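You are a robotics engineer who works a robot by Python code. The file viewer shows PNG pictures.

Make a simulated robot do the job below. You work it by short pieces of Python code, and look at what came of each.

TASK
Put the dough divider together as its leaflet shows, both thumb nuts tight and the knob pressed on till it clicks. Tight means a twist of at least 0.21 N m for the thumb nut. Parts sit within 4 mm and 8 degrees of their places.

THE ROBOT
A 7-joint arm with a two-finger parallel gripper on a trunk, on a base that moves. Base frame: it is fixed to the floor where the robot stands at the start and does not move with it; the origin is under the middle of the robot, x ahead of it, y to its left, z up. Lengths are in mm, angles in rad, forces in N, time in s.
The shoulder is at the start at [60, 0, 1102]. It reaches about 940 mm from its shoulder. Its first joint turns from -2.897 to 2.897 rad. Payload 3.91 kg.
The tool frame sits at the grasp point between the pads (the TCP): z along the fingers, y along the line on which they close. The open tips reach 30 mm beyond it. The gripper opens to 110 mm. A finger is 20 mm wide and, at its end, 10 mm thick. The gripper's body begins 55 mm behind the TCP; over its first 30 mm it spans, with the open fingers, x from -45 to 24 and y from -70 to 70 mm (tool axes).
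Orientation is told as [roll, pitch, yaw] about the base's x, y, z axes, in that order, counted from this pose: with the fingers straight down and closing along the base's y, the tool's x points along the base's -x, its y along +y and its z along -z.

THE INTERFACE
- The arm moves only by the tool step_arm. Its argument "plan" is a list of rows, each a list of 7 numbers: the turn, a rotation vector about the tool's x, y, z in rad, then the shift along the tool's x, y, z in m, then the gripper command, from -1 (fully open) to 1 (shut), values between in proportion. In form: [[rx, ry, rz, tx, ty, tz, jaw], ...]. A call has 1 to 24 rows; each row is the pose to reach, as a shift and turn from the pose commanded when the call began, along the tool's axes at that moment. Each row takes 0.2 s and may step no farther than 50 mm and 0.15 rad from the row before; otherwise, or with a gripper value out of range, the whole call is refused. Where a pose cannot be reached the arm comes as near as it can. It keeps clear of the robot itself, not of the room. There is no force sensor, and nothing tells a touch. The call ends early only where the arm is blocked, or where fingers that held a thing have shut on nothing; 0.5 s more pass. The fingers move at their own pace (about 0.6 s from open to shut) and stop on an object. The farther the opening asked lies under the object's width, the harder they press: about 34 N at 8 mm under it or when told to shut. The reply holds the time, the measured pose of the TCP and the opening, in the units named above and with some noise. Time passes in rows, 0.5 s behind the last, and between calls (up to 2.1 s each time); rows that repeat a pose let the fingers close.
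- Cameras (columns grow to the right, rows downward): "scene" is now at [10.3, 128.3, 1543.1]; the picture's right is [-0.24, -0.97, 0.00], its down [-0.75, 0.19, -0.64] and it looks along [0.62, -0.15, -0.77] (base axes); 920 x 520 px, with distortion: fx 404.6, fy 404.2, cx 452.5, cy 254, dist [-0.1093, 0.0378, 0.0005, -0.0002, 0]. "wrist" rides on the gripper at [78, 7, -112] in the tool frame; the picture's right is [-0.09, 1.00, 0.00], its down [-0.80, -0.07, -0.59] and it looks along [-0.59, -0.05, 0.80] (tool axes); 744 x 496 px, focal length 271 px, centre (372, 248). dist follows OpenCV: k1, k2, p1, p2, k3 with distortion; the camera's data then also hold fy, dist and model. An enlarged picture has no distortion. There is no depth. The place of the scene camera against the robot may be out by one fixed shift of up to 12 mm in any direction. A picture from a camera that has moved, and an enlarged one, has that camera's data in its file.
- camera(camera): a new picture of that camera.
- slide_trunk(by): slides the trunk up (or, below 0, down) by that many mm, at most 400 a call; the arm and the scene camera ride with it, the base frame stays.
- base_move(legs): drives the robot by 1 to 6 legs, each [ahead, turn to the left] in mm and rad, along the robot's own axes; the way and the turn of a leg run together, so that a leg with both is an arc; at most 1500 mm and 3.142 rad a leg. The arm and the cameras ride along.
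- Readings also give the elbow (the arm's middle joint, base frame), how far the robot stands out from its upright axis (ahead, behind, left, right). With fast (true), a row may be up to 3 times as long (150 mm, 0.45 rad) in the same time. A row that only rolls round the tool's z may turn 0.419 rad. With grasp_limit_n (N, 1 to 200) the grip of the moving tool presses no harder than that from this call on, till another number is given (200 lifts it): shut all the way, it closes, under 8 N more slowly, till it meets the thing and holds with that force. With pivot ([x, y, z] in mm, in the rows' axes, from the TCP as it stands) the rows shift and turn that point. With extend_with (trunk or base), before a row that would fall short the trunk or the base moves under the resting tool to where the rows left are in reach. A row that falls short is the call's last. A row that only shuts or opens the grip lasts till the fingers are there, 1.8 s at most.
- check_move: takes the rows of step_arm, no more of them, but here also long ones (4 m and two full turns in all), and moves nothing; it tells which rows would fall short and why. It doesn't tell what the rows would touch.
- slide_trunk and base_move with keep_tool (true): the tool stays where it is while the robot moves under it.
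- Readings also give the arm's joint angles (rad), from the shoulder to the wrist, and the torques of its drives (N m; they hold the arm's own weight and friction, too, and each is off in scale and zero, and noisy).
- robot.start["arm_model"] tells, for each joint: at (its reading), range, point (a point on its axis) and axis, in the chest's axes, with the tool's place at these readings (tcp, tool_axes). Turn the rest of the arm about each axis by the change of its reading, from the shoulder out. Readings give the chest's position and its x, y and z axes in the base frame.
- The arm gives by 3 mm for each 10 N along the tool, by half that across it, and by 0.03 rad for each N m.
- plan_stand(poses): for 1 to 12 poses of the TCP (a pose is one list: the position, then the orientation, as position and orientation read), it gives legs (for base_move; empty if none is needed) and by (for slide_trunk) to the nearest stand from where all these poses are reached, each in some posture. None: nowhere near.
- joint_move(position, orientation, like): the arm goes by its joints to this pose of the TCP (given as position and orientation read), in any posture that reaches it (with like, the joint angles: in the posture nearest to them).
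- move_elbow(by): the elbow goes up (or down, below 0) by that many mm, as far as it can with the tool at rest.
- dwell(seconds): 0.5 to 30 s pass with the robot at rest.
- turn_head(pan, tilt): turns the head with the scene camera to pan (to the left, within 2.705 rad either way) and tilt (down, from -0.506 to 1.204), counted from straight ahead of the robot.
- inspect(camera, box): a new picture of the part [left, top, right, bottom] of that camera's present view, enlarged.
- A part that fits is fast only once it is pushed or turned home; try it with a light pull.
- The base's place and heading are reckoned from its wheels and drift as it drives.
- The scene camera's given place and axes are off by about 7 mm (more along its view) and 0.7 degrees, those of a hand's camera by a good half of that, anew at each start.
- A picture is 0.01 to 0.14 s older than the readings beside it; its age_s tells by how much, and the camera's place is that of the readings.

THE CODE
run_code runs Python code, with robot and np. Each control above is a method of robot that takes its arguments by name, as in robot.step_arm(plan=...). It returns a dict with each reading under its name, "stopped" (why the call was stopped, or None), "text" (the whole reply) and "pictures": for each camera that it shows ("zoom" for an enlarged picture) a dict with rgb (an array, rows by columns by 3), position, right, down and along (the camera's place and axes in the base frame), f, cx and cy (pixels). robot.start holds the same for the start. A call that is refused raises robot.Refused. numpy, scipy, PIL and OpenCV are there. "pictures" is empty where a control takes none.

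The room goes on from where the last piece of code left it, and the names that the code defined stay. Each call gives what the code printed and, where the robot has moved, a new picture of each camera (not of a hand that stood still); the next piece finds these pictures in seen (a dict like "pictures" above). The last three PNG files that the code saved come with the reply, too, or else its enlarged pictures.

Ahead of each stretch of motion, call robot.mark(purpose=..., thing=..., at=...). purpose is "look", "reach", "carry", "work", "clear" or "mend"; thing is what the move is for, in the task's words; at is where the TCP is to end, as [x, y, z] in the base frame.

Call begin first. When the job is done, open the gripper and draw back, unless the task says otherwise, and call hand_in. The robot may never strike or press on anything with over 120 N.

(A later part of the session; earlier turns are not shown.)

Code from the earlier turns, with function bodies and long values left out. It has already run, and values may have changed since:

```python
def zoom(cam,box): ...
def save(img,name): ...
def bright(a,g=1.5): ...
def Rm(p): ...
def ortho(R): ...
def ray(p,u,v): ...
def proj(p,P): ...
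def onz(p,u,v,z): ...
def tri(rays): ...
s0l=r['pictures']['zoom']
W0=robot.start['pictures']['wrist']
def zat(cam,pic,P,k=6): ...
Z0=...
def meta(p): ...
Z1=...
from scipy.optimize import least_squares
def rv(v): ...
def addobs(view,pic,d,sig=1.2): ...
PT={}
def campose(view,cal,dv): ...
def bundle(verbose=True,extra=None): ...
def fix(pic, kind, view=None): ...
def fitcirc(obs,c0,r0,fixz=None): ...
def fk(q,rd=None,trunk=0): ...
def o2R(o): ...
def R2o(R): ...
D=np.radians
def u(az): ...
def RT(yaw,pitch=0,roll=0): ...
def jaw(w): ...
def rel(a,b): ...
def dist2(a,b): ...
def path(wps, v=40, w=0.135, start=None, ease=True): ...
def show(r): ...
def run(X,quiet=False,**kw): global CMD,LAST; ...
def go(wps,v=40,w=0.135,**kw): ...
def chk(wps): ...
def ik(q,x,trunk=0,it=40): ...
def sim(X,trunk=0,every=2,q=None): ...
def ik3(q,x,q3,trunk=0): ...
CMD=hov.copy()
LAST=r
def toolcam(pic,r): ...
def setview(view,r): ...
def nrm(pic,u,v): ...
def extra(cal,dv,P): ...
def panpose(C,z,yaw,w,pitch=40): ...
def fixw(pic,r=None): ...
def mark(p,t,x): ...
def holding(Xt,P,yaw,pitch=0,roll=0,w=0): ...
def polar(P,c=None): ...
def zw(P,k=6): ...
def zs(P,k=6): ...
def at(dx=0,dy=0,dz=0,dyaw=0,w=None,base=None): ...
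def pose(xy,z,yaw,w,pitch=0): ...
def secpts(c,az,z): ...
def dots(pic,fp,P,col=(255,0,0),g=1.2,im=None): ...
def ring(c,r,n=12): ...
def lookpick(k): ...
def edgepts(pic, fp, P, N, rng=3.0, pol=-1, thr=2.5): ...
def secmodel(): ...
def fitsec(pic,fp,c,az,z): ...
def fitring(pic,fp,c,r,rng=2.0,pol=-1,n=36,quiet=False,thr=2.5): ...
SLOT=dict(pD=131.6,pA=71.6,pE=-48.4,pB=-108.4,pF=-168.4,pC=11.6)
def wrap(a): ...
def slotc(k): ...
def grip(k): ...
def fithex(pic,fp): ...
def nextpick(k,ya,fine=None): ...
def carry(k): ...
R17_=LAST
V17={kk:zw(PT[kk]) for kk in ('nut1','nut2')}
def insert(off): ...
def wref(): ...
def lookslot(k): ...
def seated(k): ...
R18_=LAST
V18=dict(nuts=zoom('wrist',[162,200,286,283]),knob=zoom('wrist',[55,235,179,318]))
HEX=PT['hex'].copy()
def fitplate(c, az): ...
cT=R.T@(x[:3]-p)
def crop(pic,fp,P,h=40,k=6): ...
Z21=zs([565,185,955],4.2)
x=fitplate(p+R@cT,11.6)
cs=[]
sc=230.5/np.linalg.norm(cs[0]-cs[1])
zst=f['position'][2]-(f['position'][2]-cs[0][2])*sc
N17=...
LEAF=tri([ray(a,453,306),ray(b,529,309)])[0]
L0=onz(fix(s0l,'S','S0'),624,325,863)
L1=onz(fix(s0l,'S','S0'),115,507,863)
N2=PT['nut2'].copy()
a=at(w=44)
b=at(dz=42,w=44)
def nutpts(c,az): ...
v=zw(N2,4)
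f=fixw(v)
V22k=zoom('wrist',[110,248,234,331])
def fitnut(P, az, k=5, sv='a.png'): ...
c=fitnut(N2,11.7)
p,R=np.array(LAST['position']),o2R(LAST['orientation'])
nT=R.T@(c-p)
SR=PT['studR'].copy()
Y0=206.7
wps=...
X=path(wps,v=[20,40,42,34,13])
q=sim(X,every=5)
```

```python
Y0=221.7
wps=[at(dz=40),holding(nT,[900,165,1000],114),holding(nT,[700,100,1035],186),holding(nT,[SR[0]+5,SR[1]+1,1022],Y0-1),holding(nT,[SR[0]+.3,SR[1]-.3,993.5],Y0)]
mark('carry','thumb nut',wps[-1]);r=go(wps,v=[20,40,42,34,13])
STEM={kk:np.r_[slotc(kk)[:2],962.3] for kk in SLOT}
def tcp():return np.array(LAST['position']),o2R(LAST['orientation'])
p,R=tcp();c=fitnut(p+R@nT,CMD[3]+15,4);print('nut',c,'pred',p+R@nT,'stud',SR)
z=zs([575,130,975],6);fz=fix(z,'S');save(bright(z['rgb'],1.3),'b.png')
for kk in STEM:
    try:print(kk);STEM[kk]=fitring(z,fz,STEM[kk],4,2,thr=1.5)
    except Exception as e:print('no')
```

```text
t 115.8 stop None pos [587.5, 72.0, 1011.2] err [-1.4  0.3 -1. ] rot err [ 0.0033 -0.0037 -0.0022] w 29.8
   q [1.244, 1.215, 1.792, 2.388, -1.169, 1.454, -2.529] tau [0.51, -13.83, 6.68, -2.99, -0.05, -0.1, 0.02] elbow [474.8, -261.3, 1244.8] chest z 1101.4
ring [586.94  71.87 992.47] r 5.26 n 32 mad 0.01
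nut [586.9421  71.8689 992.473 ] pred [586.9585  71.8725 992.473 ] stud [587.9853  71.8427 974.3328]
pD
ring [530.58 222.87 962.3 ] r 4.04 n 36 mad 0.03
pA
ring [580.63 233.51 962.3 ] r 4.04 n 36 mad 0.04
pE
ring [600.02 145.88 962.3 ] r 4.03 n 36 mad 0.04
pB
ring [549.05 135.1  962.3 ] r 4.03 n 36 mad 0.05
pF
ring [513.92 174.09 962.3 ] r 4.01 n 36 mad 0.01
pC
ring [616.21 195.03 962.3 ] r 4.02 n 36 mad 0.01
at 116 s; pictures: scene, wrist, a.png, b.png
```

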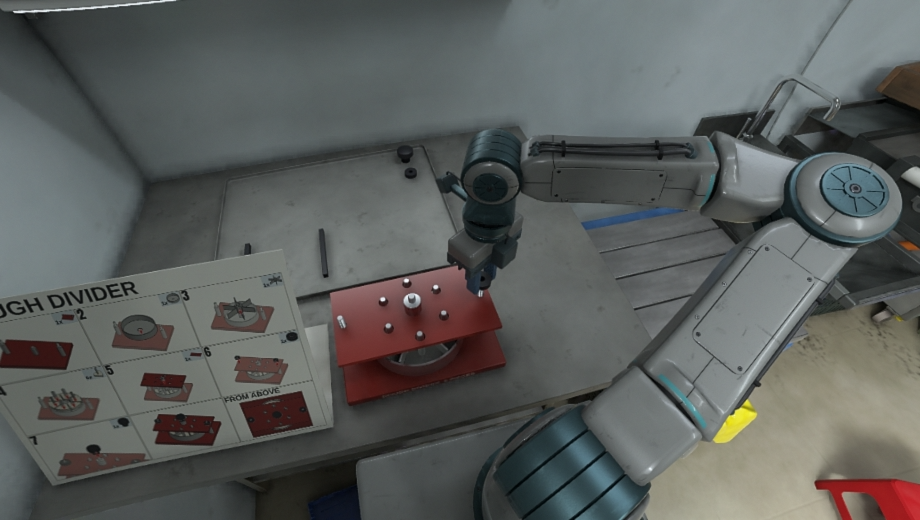

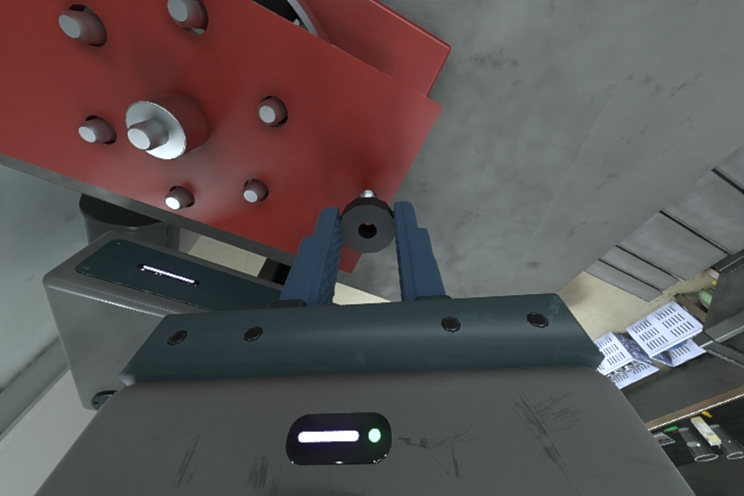

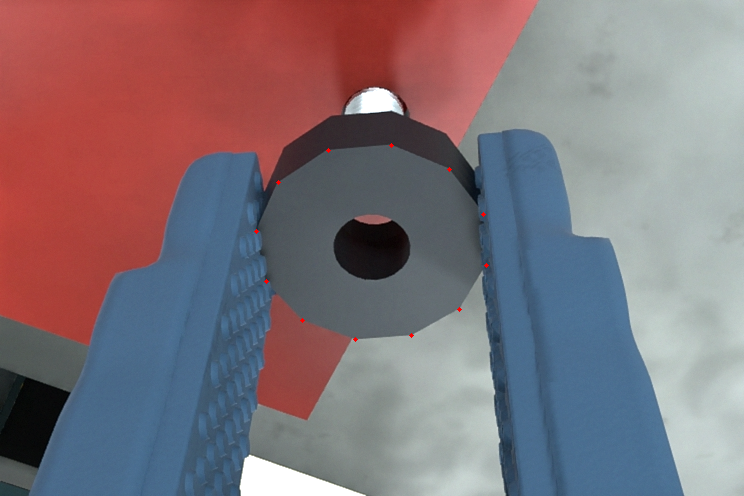

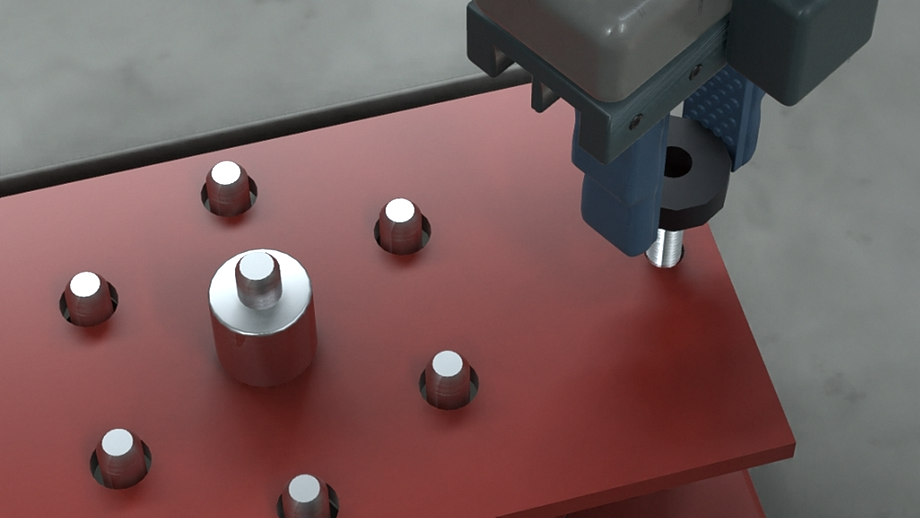

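```python
zl=zs(PT['studL']);dS=fitring(zl,fix(zl,'S'),PT['studL'],4,1.5)-PT['studL'];print(dS)
STEM={kk:v-dS for kk,v in STEM.items()}
PIN=fitring(z,fz,[*HEX[:2],990.1],4.5,1.5,thr=1.5)-dS
print('nut by scene',fitring(z,fz,c,5.28,2,pol=1,thr=1)-dS)
def wref2(quiet=False):
    # 3D shift of the wrist picture's frame against the known tops of stems and pin
    F=fixw(W0);rows=[]
    for kk,P in list(STEM.items())+[('pin',PIN)]:
        uu,vv=proj(F,P)[0]
        if (P-F['position'])@F['along']<30 or not(25<uu<719 and 18<vv<283) or (285<uu<450 and vv>185):continue
        v=zw(P);f=fixw(v)
        try:
            N=np.array([u(10*i) for i in range(36)]);rad=4.5 if kk=='pin' else 4.0
            c=fitring(v,f,P,rad,2,quiet=True,thr=1.5);e=edgepts(v,f,c+rad*N,N,0.6,-1,1.5)
            if np.sum(np.abs(e-np.nanmedian(e))<0.1)>=22:rows.append((kk,P,c))
        except Exception as ex:pass
    if not rows:print('no refs');return np.zeros(3)
    o=F['position'];A=[];b=[]
    for kk,P,c in rows:
        d=(c-o)/(c-o)[2];A+=[[1,0,-d[0]],[0,1,-d[1]]];b+=list((c-P)[:2])
    A.append([0,0,0.15]);b.append(0);A=np.array(A);b=np.array(b)
    s=least_squares(lambda x:A@x-b,np.zeros(3),loss='soft_l1',f_scale=0.15)
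    if not quiet:print('refs',[r_[0] for r_ in rows],'shift',s.x.round(2),'max res',np.abs(s.fun).max().round(2))
    return s.x
ref=wref2();print('nut by wrist',c-ref,'offset',c-ref-SR)
save(bright(z['rgb'],1.3)[:10,:10],'b.png')
```

```text
ring [541.72 297.35 974.33] r 4.03 n 36 mad 0.01
[0.141 0.186 0.   ]
ring [565.13 184.3  990.1 ] r 4.5 n 33 mad 0.04
ring [590.16  70.6  992.47] r 4.66 n 17 mad 0.08
nut by scene [590.0204  70.4155 992.473 ]
refs ['pD', 'pA', 'pE', 'pB', 'pF', 'pin'] shift [-2.2   0.48 -1.37] max res 0.3
nut by wrist [589.1394  71.3852 993.8438] offset [ 1.1541 -0.4575 19.511 ]
at 116 s; pictures: b.png
```

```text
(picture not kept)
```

```python
print('scene',onz(fz,674,162,993.8)-dS-SR)
mark('work','thumb nut',[SR[0],SR[1],986])
r=go([at(-1.05,0.4,-2),at(-1.05,0.4,-9)],v=2.5)
def nutstate(S):
    p,R=tcp();c=fitnut(p+R@nT,CMD[3]+15,4);ref=wref2();o=c-ref-S
    print('nut offset',o[:2].round(2),'top above stud top',o[2].round(2),'gap to plate',(o[2]+22-15).round(2),'shift in hand',(R.T@(c-p)-nT).round(2));return o
o=nutstate(SR);save(bright(zs([580,100,975])['rgb'],1.3),'b.png')
```

```text
scene [ 1.1184 -0.8651 19.4672]
t 117.1 stop None pos [588.6, 72.1, 1003.0] err [ 0.8 -0.  -0.2] rot err [ 0.0046 -0.0052 -0.0042] w 29.8
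   q [1.243, 1.222, 1.77, 2.402, -1.194, 1.438, -2.517] tau [-0.18, -13.66, 6.45, -3.35, 0.05, 0.04, -0.05] elbow [475.2, -262.9, 1240.4] chest z 1101.4
ring [588.08  71.99 984.27] r 5.26 n 36 mad 0.0
refs ['pD', 'pA', 'pE', 'pB', 'pF', 'pin'] shift [ 0.65  0.69 -0.39] max res 0.31
nut offset [-0.56 -0.54] top above stud top 10.33 gap to plate 17.33 shift in hand [-0.01 -0.   -0.  ]
at 117 s; pictures: scene, wrist, a.png, b.png
```

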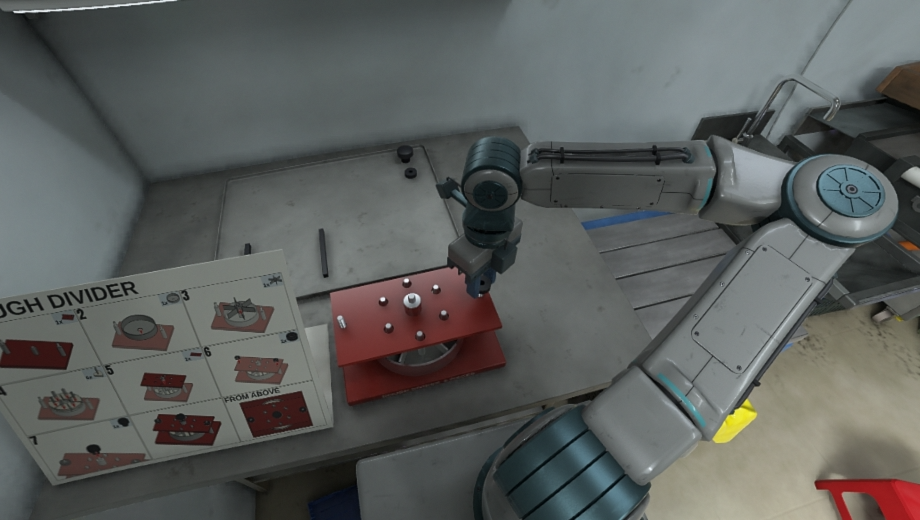

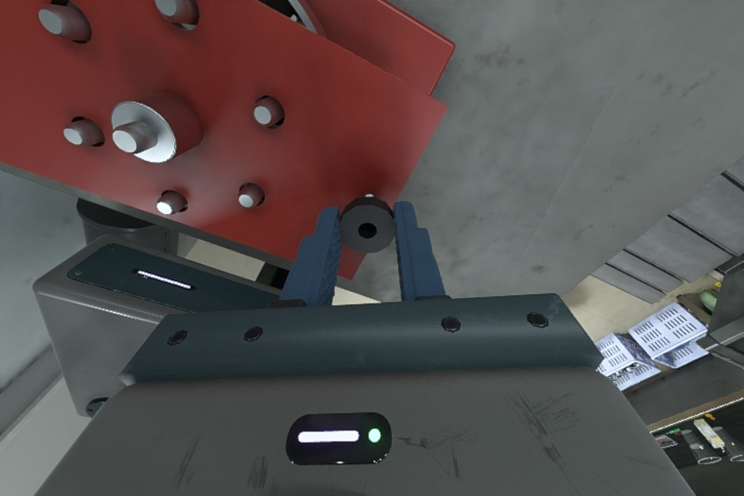

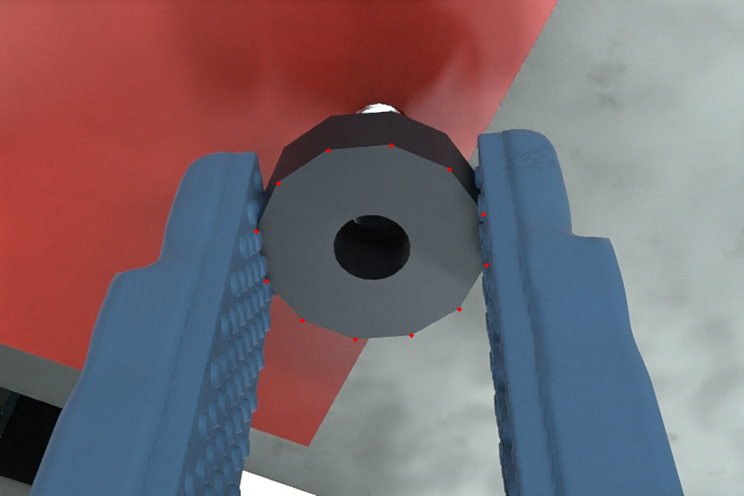

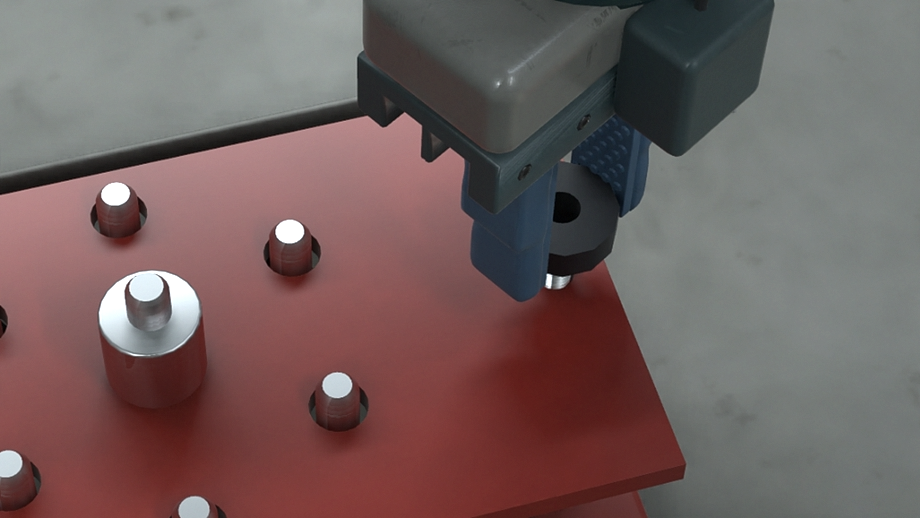

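```python
r=go([at(0.3,0.3,-7)],v=3)
o=nutstate(SR)
if r['position'][2]-CMD[2]<1.2 and o[2]<4.3:
    r=go([at(dz=-6)],v=3);o=nutstate(SR)
save(bright(zs([580,100,975])['rgb'],1.3),'b.png')
```

```text
t 118.2 stop None pos [587.0, 73.0, 996.1] err [-1.1  0.6 -0.1] rot err [ 0.0033 -0.0037 -0.0042] w 29.8
   q [1.236, 1.227, 1.751, 2.407, -1.211, 1.429, -2.512] tau [0.22, -13.98, 6.68, -2.76, -0.09, -0.12, 0.04] elbow [476.9, -259.6, 1236.2] chest z 1101.4
ring [586.46  72.87 977.37] r 5.27 n 24 mad 0.01
refs ['pD', 'pA', 'pE', 'pB', 'pF', 'pin'] shift [-1.16  1.01 -0.44] max res 0.32
nut offset [-0.36  0.02] top above stud top 3.48 gap to plate 10.48 shift in hand [0. 0. 0.]
t 119.0 stop None pos [587.9, 72.4, 990.7] err [-0.2 -0.   0.5] rot err [ 0.0017 -0.0065 -0.0062] w 29.3
   q [1.234, 1.23, 1.733, 2.412, -1.227, 1.421, -2.505] tau [0.04, -14.08, 6.34, -2.46, 0.12, -0.12, -0.2] elbow [479.4, -256.8, 1235.3] chest z 1101.4
ring [586.49  71.63 971.97] r 4.76 n 19 mad 0.09
refs ['pD', 'pE', 'pB', 'pF', 'pin'] shift [-0.85  0.81 -0.52] max res 0.41
nut offset [-0.65 -1.02] top above stud top -1.84 gap to plate 5.16 shift in hand [-1.1  -0.14 -0.01]
at 119 s; pictures: scene, wrist, a.png, b.png
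```

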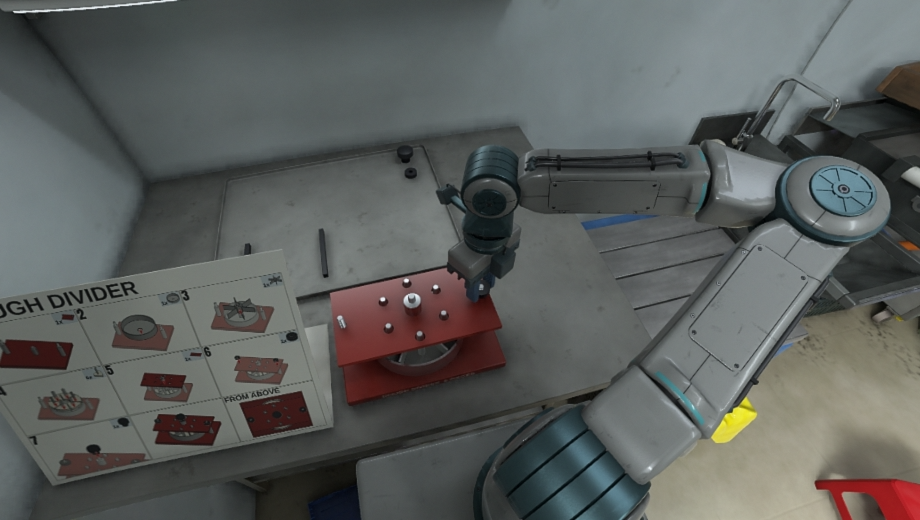

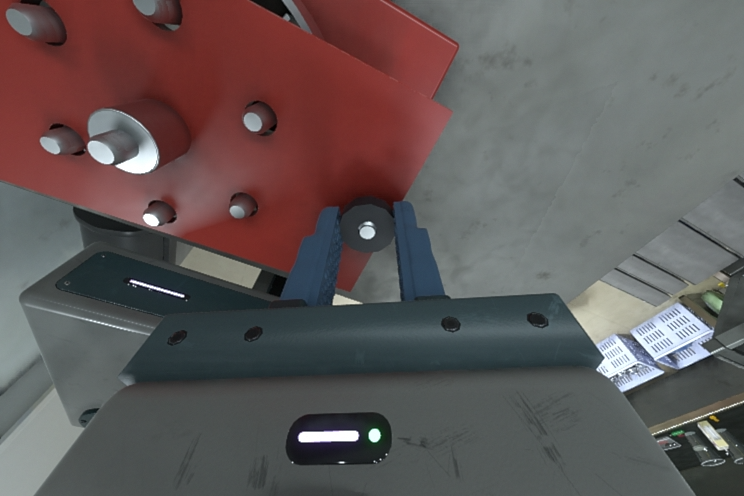

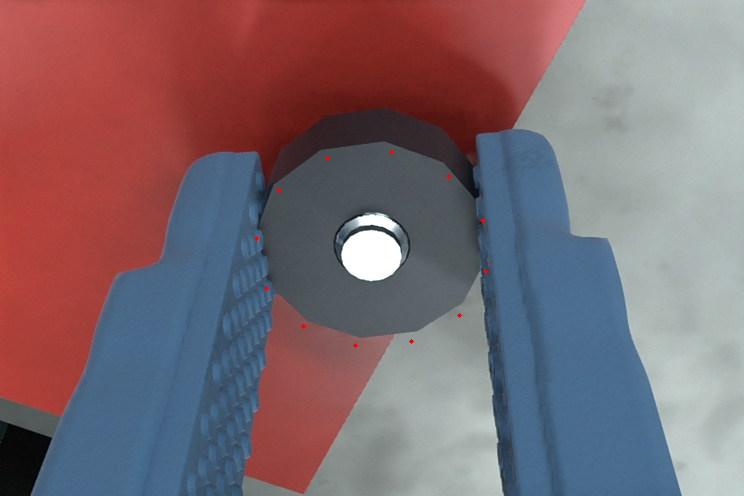

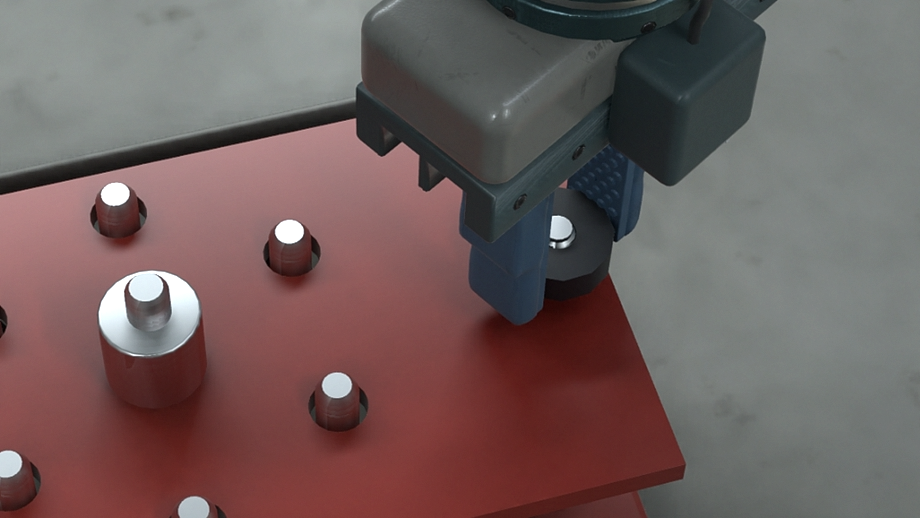

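```python
def fitpoly(v,f,c,az0=None):
    best=None
    for az in (np.arange(0,30,3.) if az0 is None else [az0]):
        x=np.r_[c[:2],az]
        try:
            for it in range(3):
                T=np.tile([-2.6,-1.3,0,1.3,2.6],12);A=np.repeat(x[2]+15+30*np.arange(12),5)
                N=np.array([u(a) for a in A]);P=np.r_[x[:2],c[2]]+15.455*N+T[:,None]*np.array([u(a+90) for a in A])
                e=edgepts(v,f,P,N,1.3 if it==0 else 0.6,0,0.9);ok=~np.isnan(e);J=np.c_[N[:,:2],-D(T)][ok]
                s=least_squares(lambda d:J@d-e[ok],np.zeros(3),loss='cauchy',f_scale=0.06);x=x+s.x
            sc=np.sum(np.abs(s.fun)<0.08)
            if best is None or sc>best[0]:best=(sc,x)
        except Exception as ex:pass
    return best
def nutgap(S,guess,sv='a.png'):
    v=zw(S+[0,0,-3],5);f=fixw(v);s=fitring(v,f,S,4,2.2,quiet=True,pol=-1)
    sc,x=fitpoly(v,f,s+[0,0,guess-7]);o=f['position'];d=np.r_[x[:2],s[2]+guess-7]-o
    t=((s-o)[:2]@d[:2])/(d[:2]@d[:2]);n=o+t*d
    save(dots(v,f,np.vstack([nutpts(n,x[2]),ring(s,4)]),g=1.6),sv);p,R=tcp()
    print('gap',round(n[2]-s[2]+7,2),'az',round(x[2]%30,1),'in hand',round((x[2]-np.degrees(LAST['orientation'][2]))%30-15,1),(R.T@(n-p)).round(2),'score',sc,'stud',(s-S)[:2].round(1));return n[2]-s[2]+7
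gap=nutgap(SR,4.6,'b.png')
r=run([at(dz=-0.4*i/11,dyaw=-90*i/11) for i in range(1,12)],grasp_limit_n=15)
gap=nutgap(SR,gap-0.4)
```

```text
gap 4.47 az 29.9 in hand 3.5 [-0.32 -0.26 18.89] score 40 stud [-0.4  0.6]
t 121.6 stop None pos [588.7, 71.9, 991.1] err [ 0.6 -0.5  1.3] rot err [-0.0029 -0.0013  0.0024] w 29.2
   q [1.26, 0.976, 1.618, 2.409, -1.117, 1.173, -1.051] tau [-0.71, -12.45, 5.55, -2.87, 0.21, -0.54, 0.03] elbow [451.0, -226.8, 1316.8] chest z 1101.6
gap 4.27 az 3.2 in hand 6.4 [-1.24 -0.29 19.49] score 22 stud [0.1 1.1]
at 122 s; pictures: scene, wrist, b.png, a.png
```

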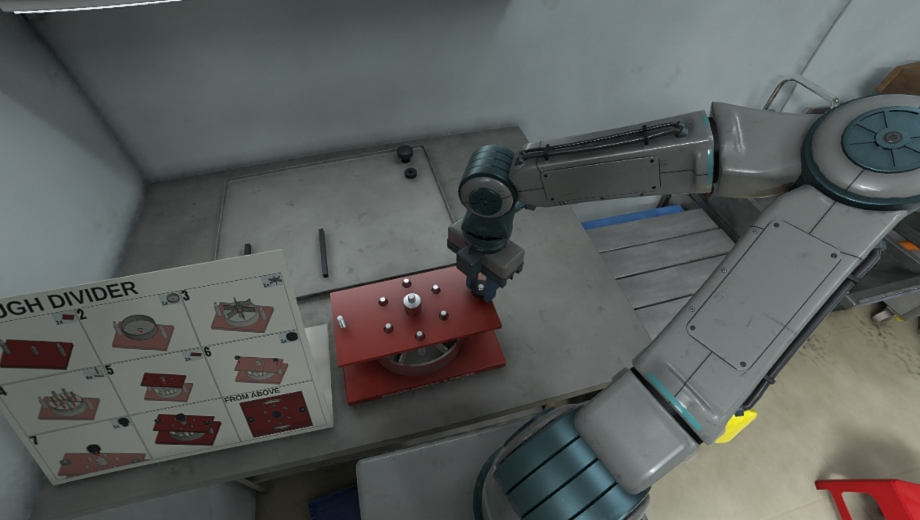

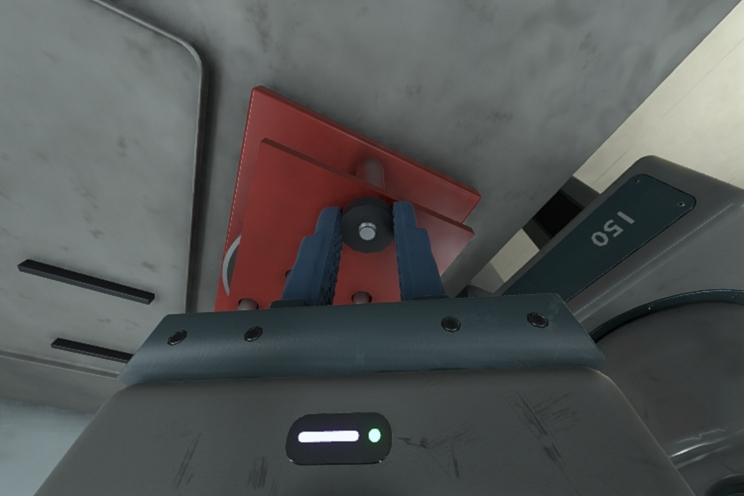

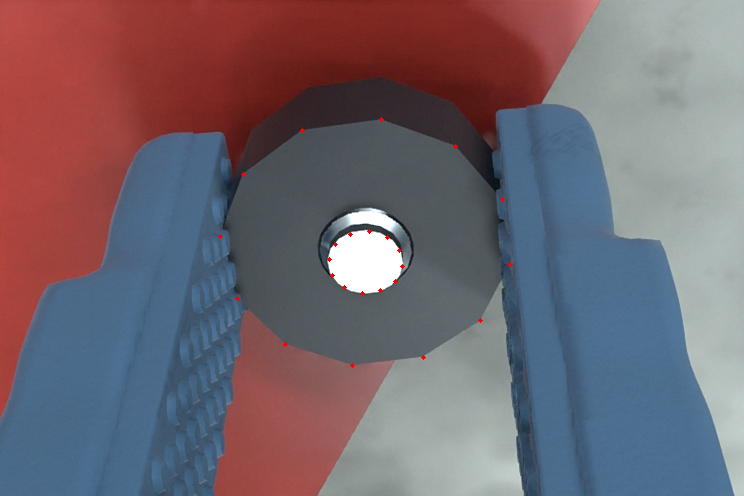

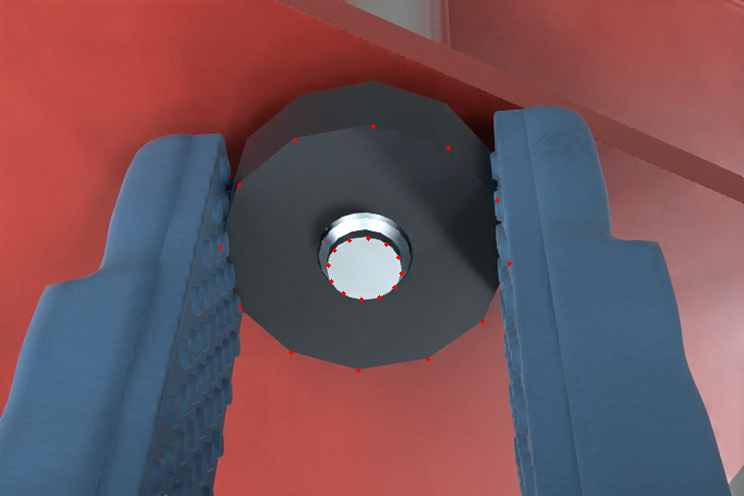

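```python
def roll(deg,dz=0,step=18,**kw):
    n=int(np.ceil(abs(deg)/step+1)) if abs(deg)>2*step else int(np.ceil(abs(deg)/step));st=np.ones(n)
    if abs(deg)>2*step:st[0]=st[-1]=0.5
    s=np.cumsum(st)/st.sum()
    try:return run([at(dz=dz*a,dyaw=deg*a) for a in s],**kw)
    except robot.Refused as e:
        print('refused:',e)
        d0=np.sign(deg)*8;X=[at(dz=dz/2,dyaw=d0)];m=int(np.ceil((abs(deg)-16)/step))
        X+=[at(dz=dz/2,dyaw=d0+(deg-2*d0)*(i+1)/m) for i in range(m)]+[at(dz=dz,dyaw=deg)]
        return run(X,**kw)
r=roll(-270,-0.9)
gap=nutgap(SR,3.0)
```

```text
t 125.4 stop None pos [587.7, 72.6, 989.5] err [-0.4  0.2  0.6] rot err [ 0.0035 -0.0009 -0.0022] w 29.2
   q [0.698, 0.218, 0.7, 2.412, -0.253, 0.576, 2.798] tau [-0.09, -9.86, 0.38, -5.01, 0.01, -0.02, 0.04] elbow [379.7, -4.8, 1466.0] chest z 1101.9
gap 3.2 az 3.8 in hand 7.3 [-0.85 -0.32 18.97] score 21 stud [-1.1  0.5]
at 125 s; pictures: scene, wrist, a.png
```

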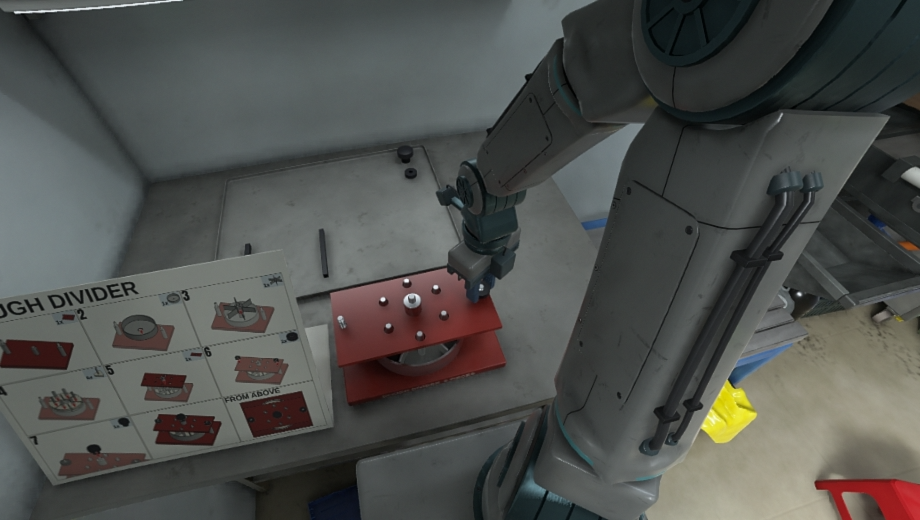

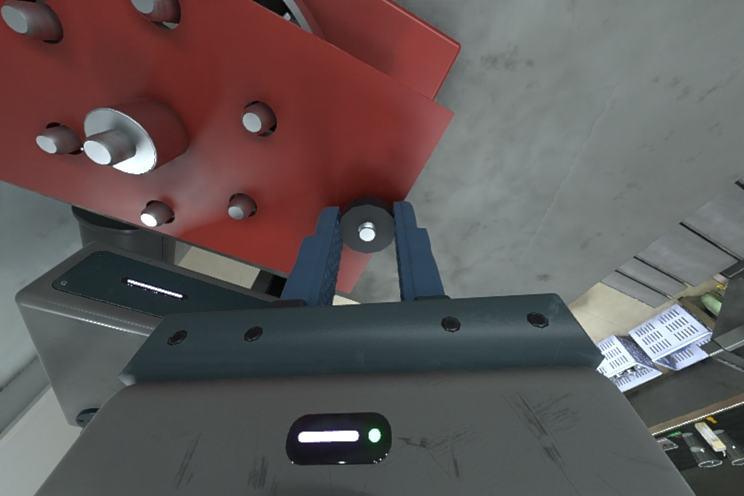

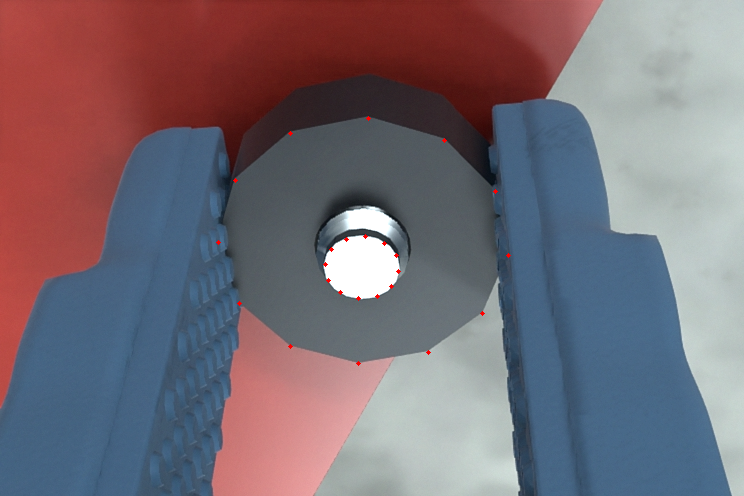

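```python
def rollrows(base,deg,dz=0,step=18):
    n=int(np.ceil(abs(deg)/step+1));st=np.ones(n);st[0]=st[-1]=0.5;s=np.cumsum(st)/st.sum()
    return [at(dz=dz*a,dyaw=deg*a,base=base) for a in s]
def rewind(deg,dz=0):
    a=at(w=42);X=[a]+rollrows(a,deg,dz,23);X.append(at(w=0,base=X[-1]));return run(X)
rewind(367.3)
gap=nutgap(SR,3.2,'b.png')
roll(-360,-1.4,20)
gap=nutgap(SR,1.8)
```

```text
t 130.6 stop None pos [587.8, 72.8, 989.1] err [-0.3  0.4  0.2] rot err [0.0014 0.0001 0.0004] w 30.3
   q [1.227, 1.255, 1.737, 2.41, -1.237, 1.442, -2.63] tau [0.36, -14.47, 6.62, -2.91, 0.04, -0.02, 0.0] elbow [485.5, -261.9, 1225.7] chest z 1101.2
gap 3.15 az 4.1 in hand 0.1 [-1.13 -0.32 18.62] score 25 stud [-1.2  0.4]
t 135.2 stop None pos [587.0, 72.4, 986.2] err [-1.1 -0.  -1.3] rot err [ 0.0007  0.0008 -0.0016] w 29.3
   q [0.728, 0.232, 0.737, 2.412, -0.283, 0.576, 2.7] tau [0.37, -10.01, 1.35, -6.02, -0.02, -0.04, -0.11] elbow [382.3, -7.6, 1466.0] chest z 1101.7
gap 1.57 az 11.7 in hand 7.8 [-0.43 -0.23 17.3 ] score 41 stud [-1.5  0.4]
at 135 s; pictures: scene, wrist, b.png, a.png
```

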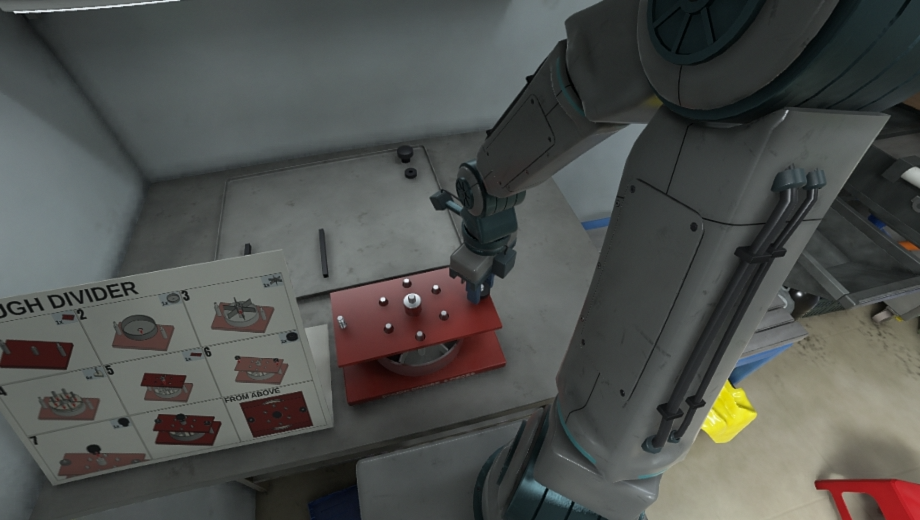

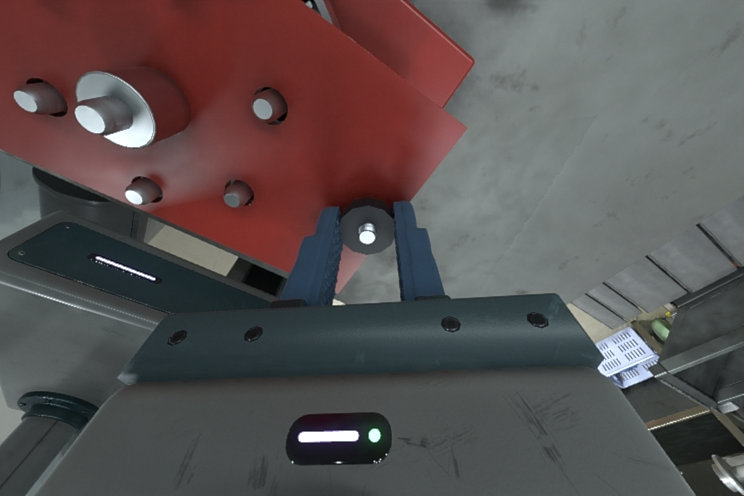

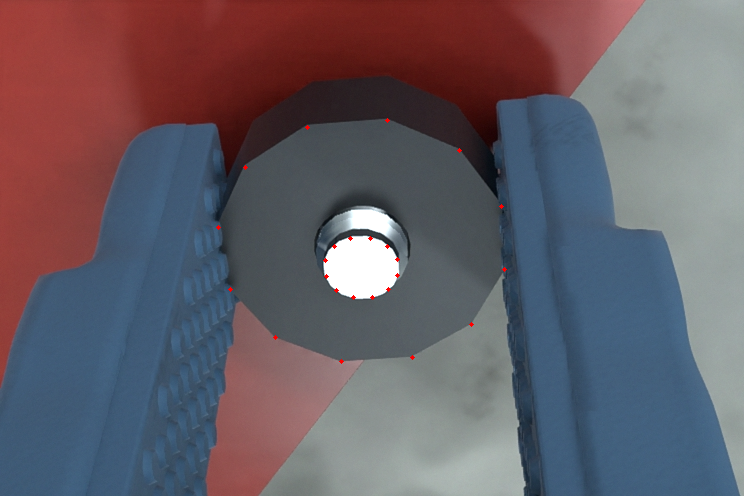

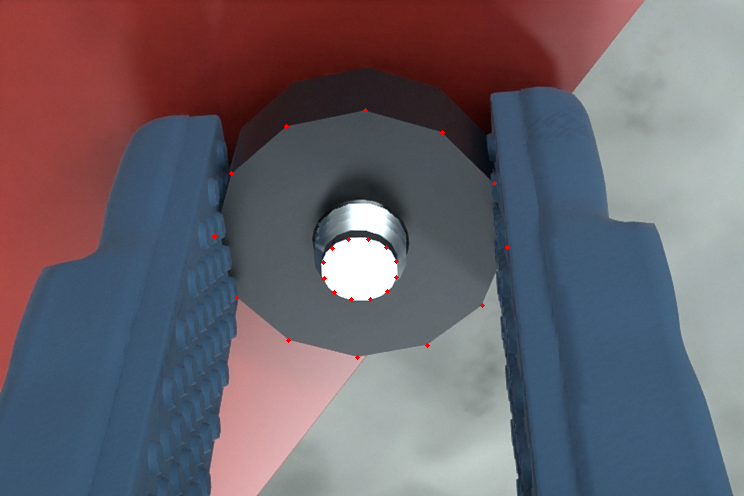

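```python
rewind(367.8,0.5)
roll(-330,-1.4,20)
gap=nutgap(SR,0.3)
```

```text
t 141.0 stop None pos [588.1, 73.3, 989.3] err [-0.   0.9  1.3] rot err [0.0005 0.0008 0.0032] w 30.2
   q [1.22, 1.281, 1.745, 2.409, -1.246, 1.47, -2.759] tau [-0.24, -13.98, 5.62, -2.21, 0.03, -0.05, -0.05] elbow [482.9, -263.5, 1215.6] chest z 1101.7
t 145.1 stop None pos [587.1, 71.9, 986.5] err [-1.  -0.5 -0.1] rot err [ 0.0012  0.0029 -0.0024] w 28.9
   q [0.86, 0.265, 0.89, 2.41, -0.37, 0.595, 2.129] tau [0.26, -9.47, 1.02, -5.2, -0.07, -0.21, 0.02] elbow [386.2, -24.1, 1465.5] chest z 1101.7
gap 0.2 az 19.6 in hand 7.9 [-0.9  -0.28 18.97] score 41 stud [-1.3 -0.8]
at 145 s; pictures: scene, wrist, a.png
```

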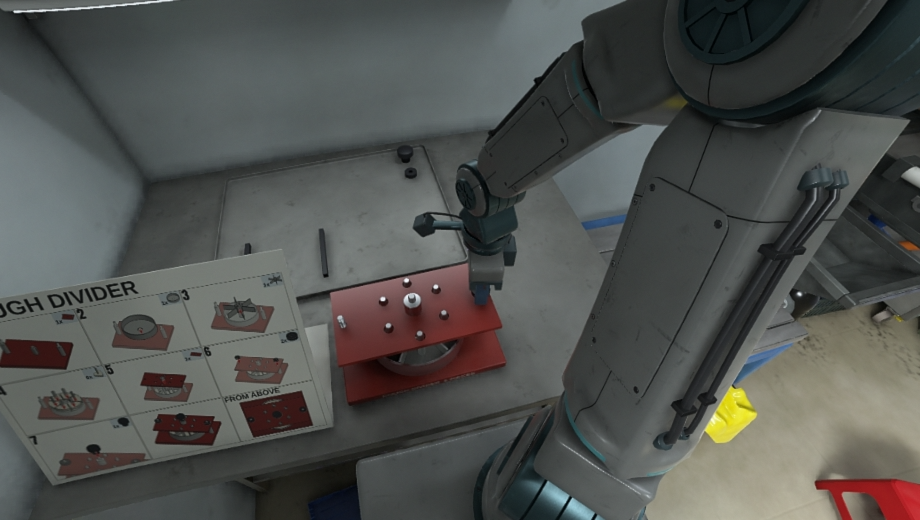

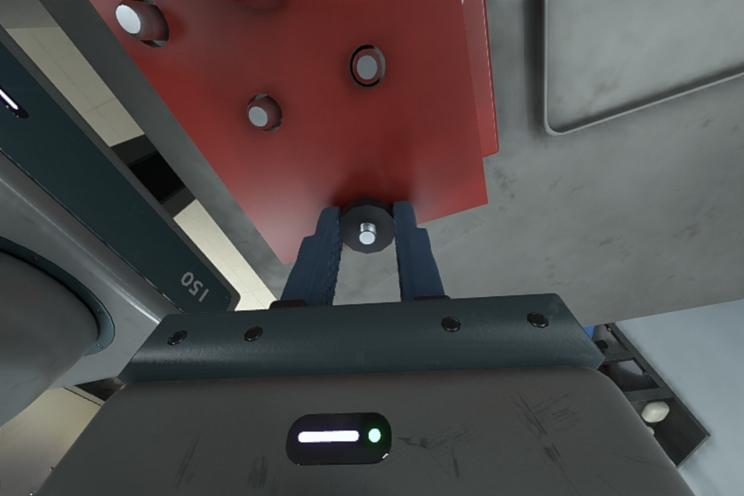

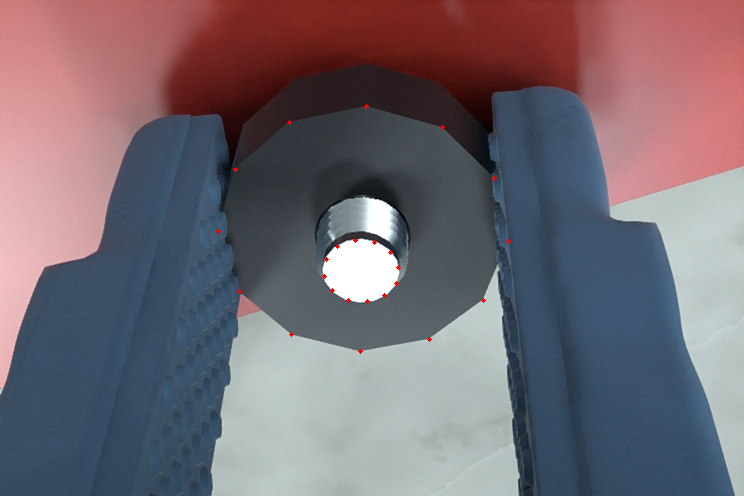

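```python
r=run([at(dz=-0.2*i/5,dyaw=-9*i) for i in range(1,6)])
gap=nutgap(SR,0.0)
```

```text
t 146.4 stop None pos [589.3, 72.4, 986.4] err [ 1.2 -0.  -0. ] rot err [0.0036 0.0019 0.    ] w 28.9
   q [0.696, 0.225, 0.702, 2.41, -0.265, 0.574, 2.805] tau [-0.22, -9.18, 0.75, -5.02, 0.14, 0.09, 0.03] elbow [381.3, -5.3, 1466.2] chest z 1101.8
gap 0.02 az 4.7 in hand 7.9 [-0.96 -0.28 19.05] score 41 stud [0.4 0.2]
at 146 s; pictures: scene, wrist, a.png
```

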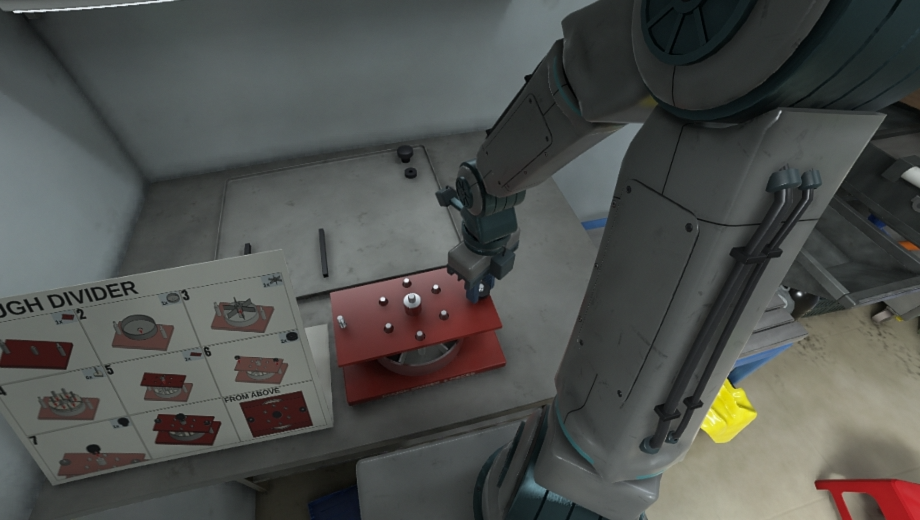

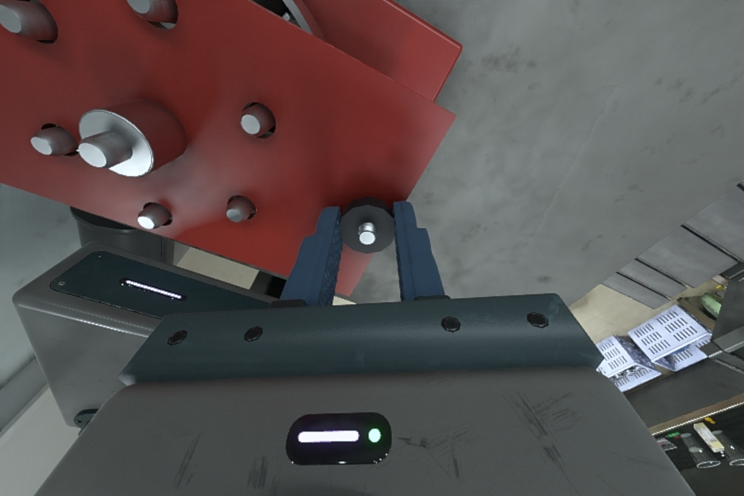

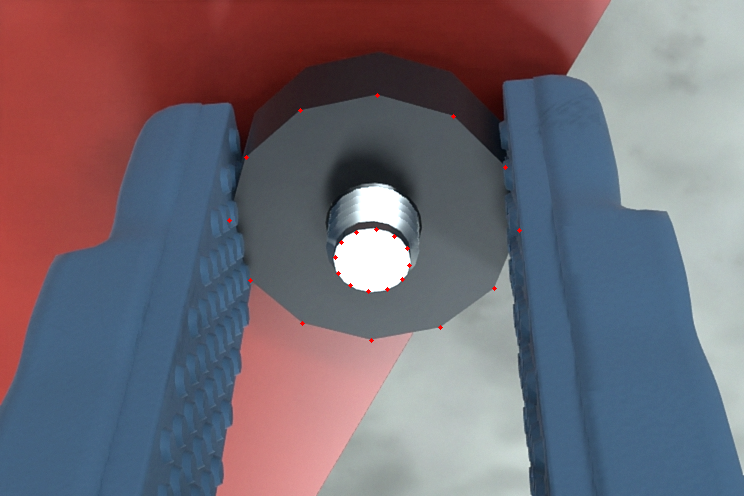

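```python
rewind(367.9)
def tighten(deg,S,**kw):
    n=int(np.ceil(deg/7));r=run([at(dyaw=-deg*i/n) for i in range(1,n+1)],**kw);nutgap(S,0.0);return r['joint torques'][6]
for i in range(3):
    t7=tighten(21,SR)
    if abs(t7)>0.18:break
```

```text
t 151.8 stop None pos [589.0, 72.3, 986.2] err [ 0.9 -0.1 -0.2] rot err [-0.0022  0.0005 -0.0008] w 30.4
   q [1.222, 1.262, 1.733, 2.412, -1.246, 1.449, -2.635] tau [0.18, -14.54, 6.65, -2.75, -0.02, -0.01, 0.0] elbow [486.7, -262.5, 1225.5] chest z 1101.8
t 152.9 stop None pos [589.2, 72.2, 986.1] err [ 1.1 -0.2 -0.3] rot err [-0.001   0.0018  0.0017] w 28.8
   q [1.23, 1.216, 1.71, 2.412, -1.23, 1.4, -2.29] tau [0.28, -14.78, 6.78, -2.54, -0.1, -0.07, 0.13] elbow [479.5, -260.6, 1238.5] chest z 1102.2
gap -0.04 az 21.4 in hand 7.6 [-0.72 -0.27 18.81] score 38 stud [0.4 0.2]
t 154.4 stop None pos [589.5, 71.9, 986.0] err [ 1.4 -0.5 -0.4] rot err [0.0017 0.0023 0.0032] w 30.6
   q [1.239, 1.162, 1.686, 2.41, -1.21, 1.344, -1.948] tau [0.19, -13.84, 6.7, -3.02, 0.17, -0.1, 0.23] elbow [469.9, -253.8, 1256.2] chest z 1102.1
gap -0.07 az 11.0 in hand -11.9 [-0.97 -0.29 18.74] score 43 stud [0.5 0.2]
at 154 s; pictures: scene, wrist, a.png
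```

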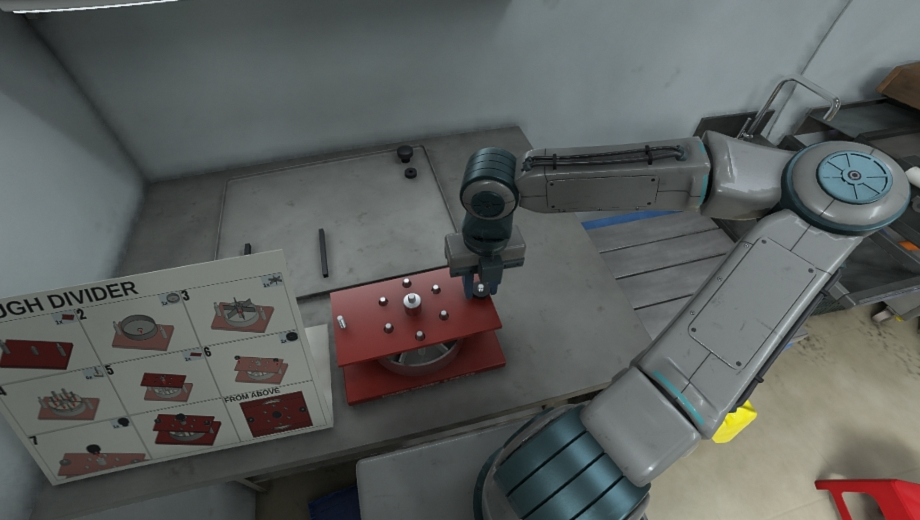

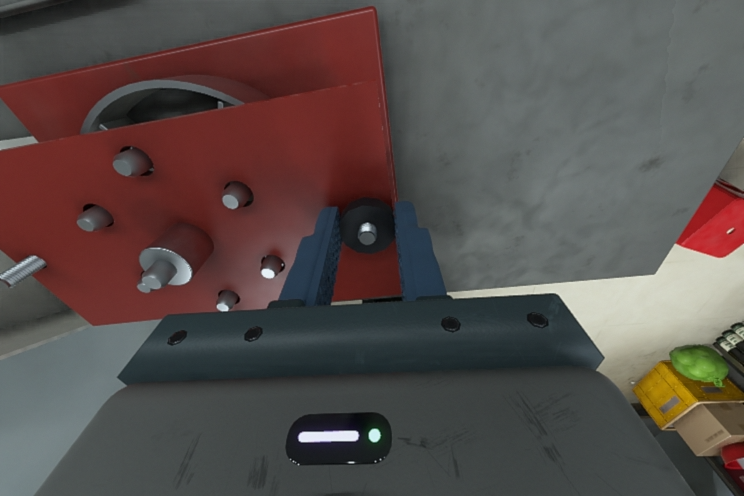

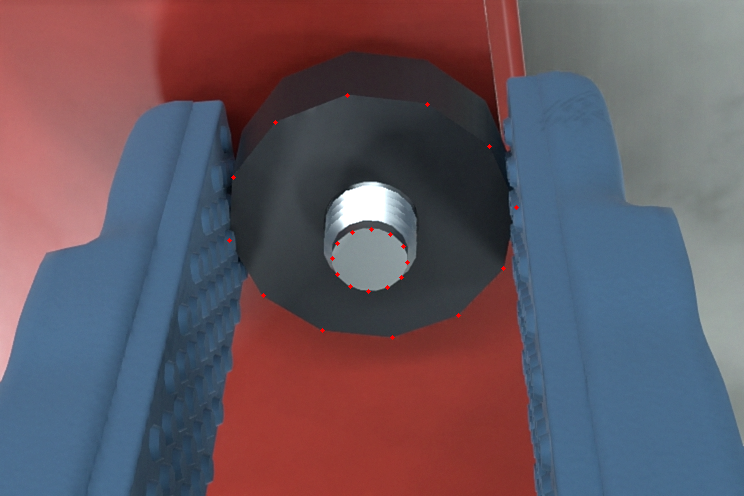

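```python
t7=tighten(16,SR,grasp_limit_n=28)
if t7<0.33:t7=tighten(7,SR)
```

```text
t 155.4 stop None pos [588.2, 71.2, 985.5] err [ 0.1 -1.2 -0.9] rot err [0.0011 0.0008 0.0063] w 30.8
   q [1.246, 1.112, 1.663, 2.412, -1.189, 1.292, -1.693] tau [0.26, -14.02, 6.14, -3.84, -0.06, -0.11, 0.25] elbow [465.0, -248.2, 1274.8] chest z 1102.1
gap -0.03 az 7.8 in hand 0.7 [-0.01 -0.24 18.2 ] score 44 stud [ 0.2 -0.4]
t 155.9 stop None pos [588.5, 71.1, 985.5] err [ 0.4 -1.3 -0.9] rot err [-0.0007  0.0012  0.0014] w 30.5
   q [1.246, 1.094, 1.658, 2.412, -1.18, 1.278, -1.571] tau [-0.92, -13.37, 6.6, -3.45, 0.35, -0.71, 0.08] elbow [465.0, -248.3, 1279.8] chest z 1101.5
gap -0.05 az 7.7 in hand 7.9 [-0.38 -0.22 18.21] score 43 stud [ 0.2 -0.5]
at 156 s; pictures: scene, wrist, a.png
```

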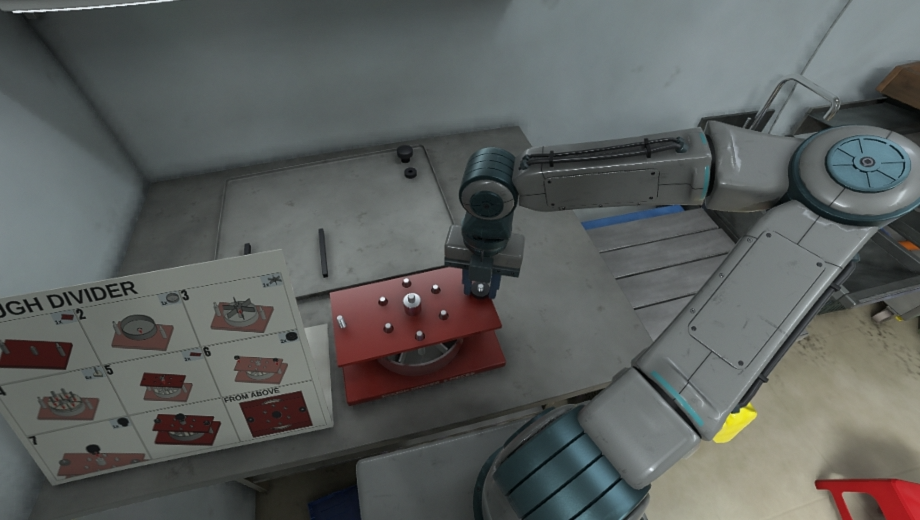

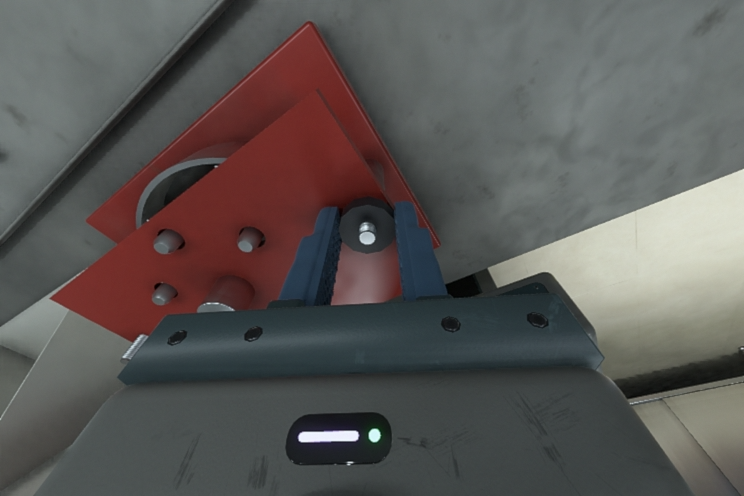

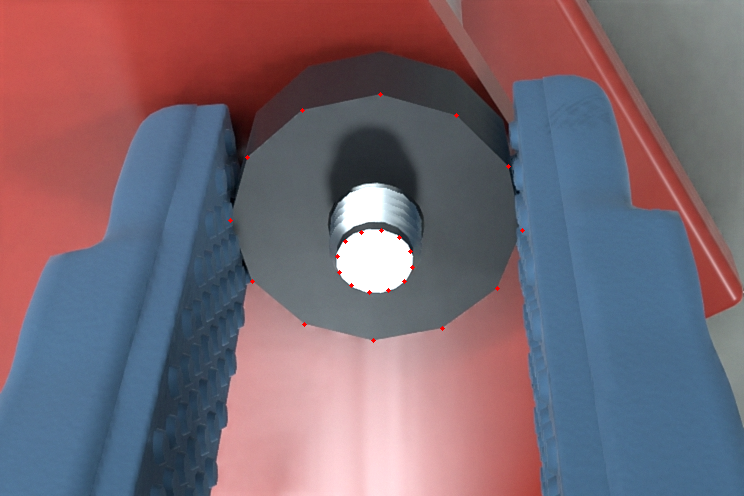

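```python
t7=tighten(19,SR)
```

```text
t 156.8 stop None pos [588.6, 70.8, 985.4] err [ 0.5 -1.6 -1. ] rot err [-0.0005  0.0028  0.0131] w 29.2
   q [1.251, 1.044, 1.634, 2.41, -1.155, 1.227, -1.276] tau [-0.64, -13.67, 7.41, -4.12, 0.56, -0.75, 0.46] elbow [461.8, -238.4, 1293.7] chest z 1101.8
gap -0.04 az 5.5 in hand -6.0 [-0.54 -0.2  18.11] score 40 stud [ 0.2 -0.6]
at 157 s; pictures: scene, wrist, a.png
```

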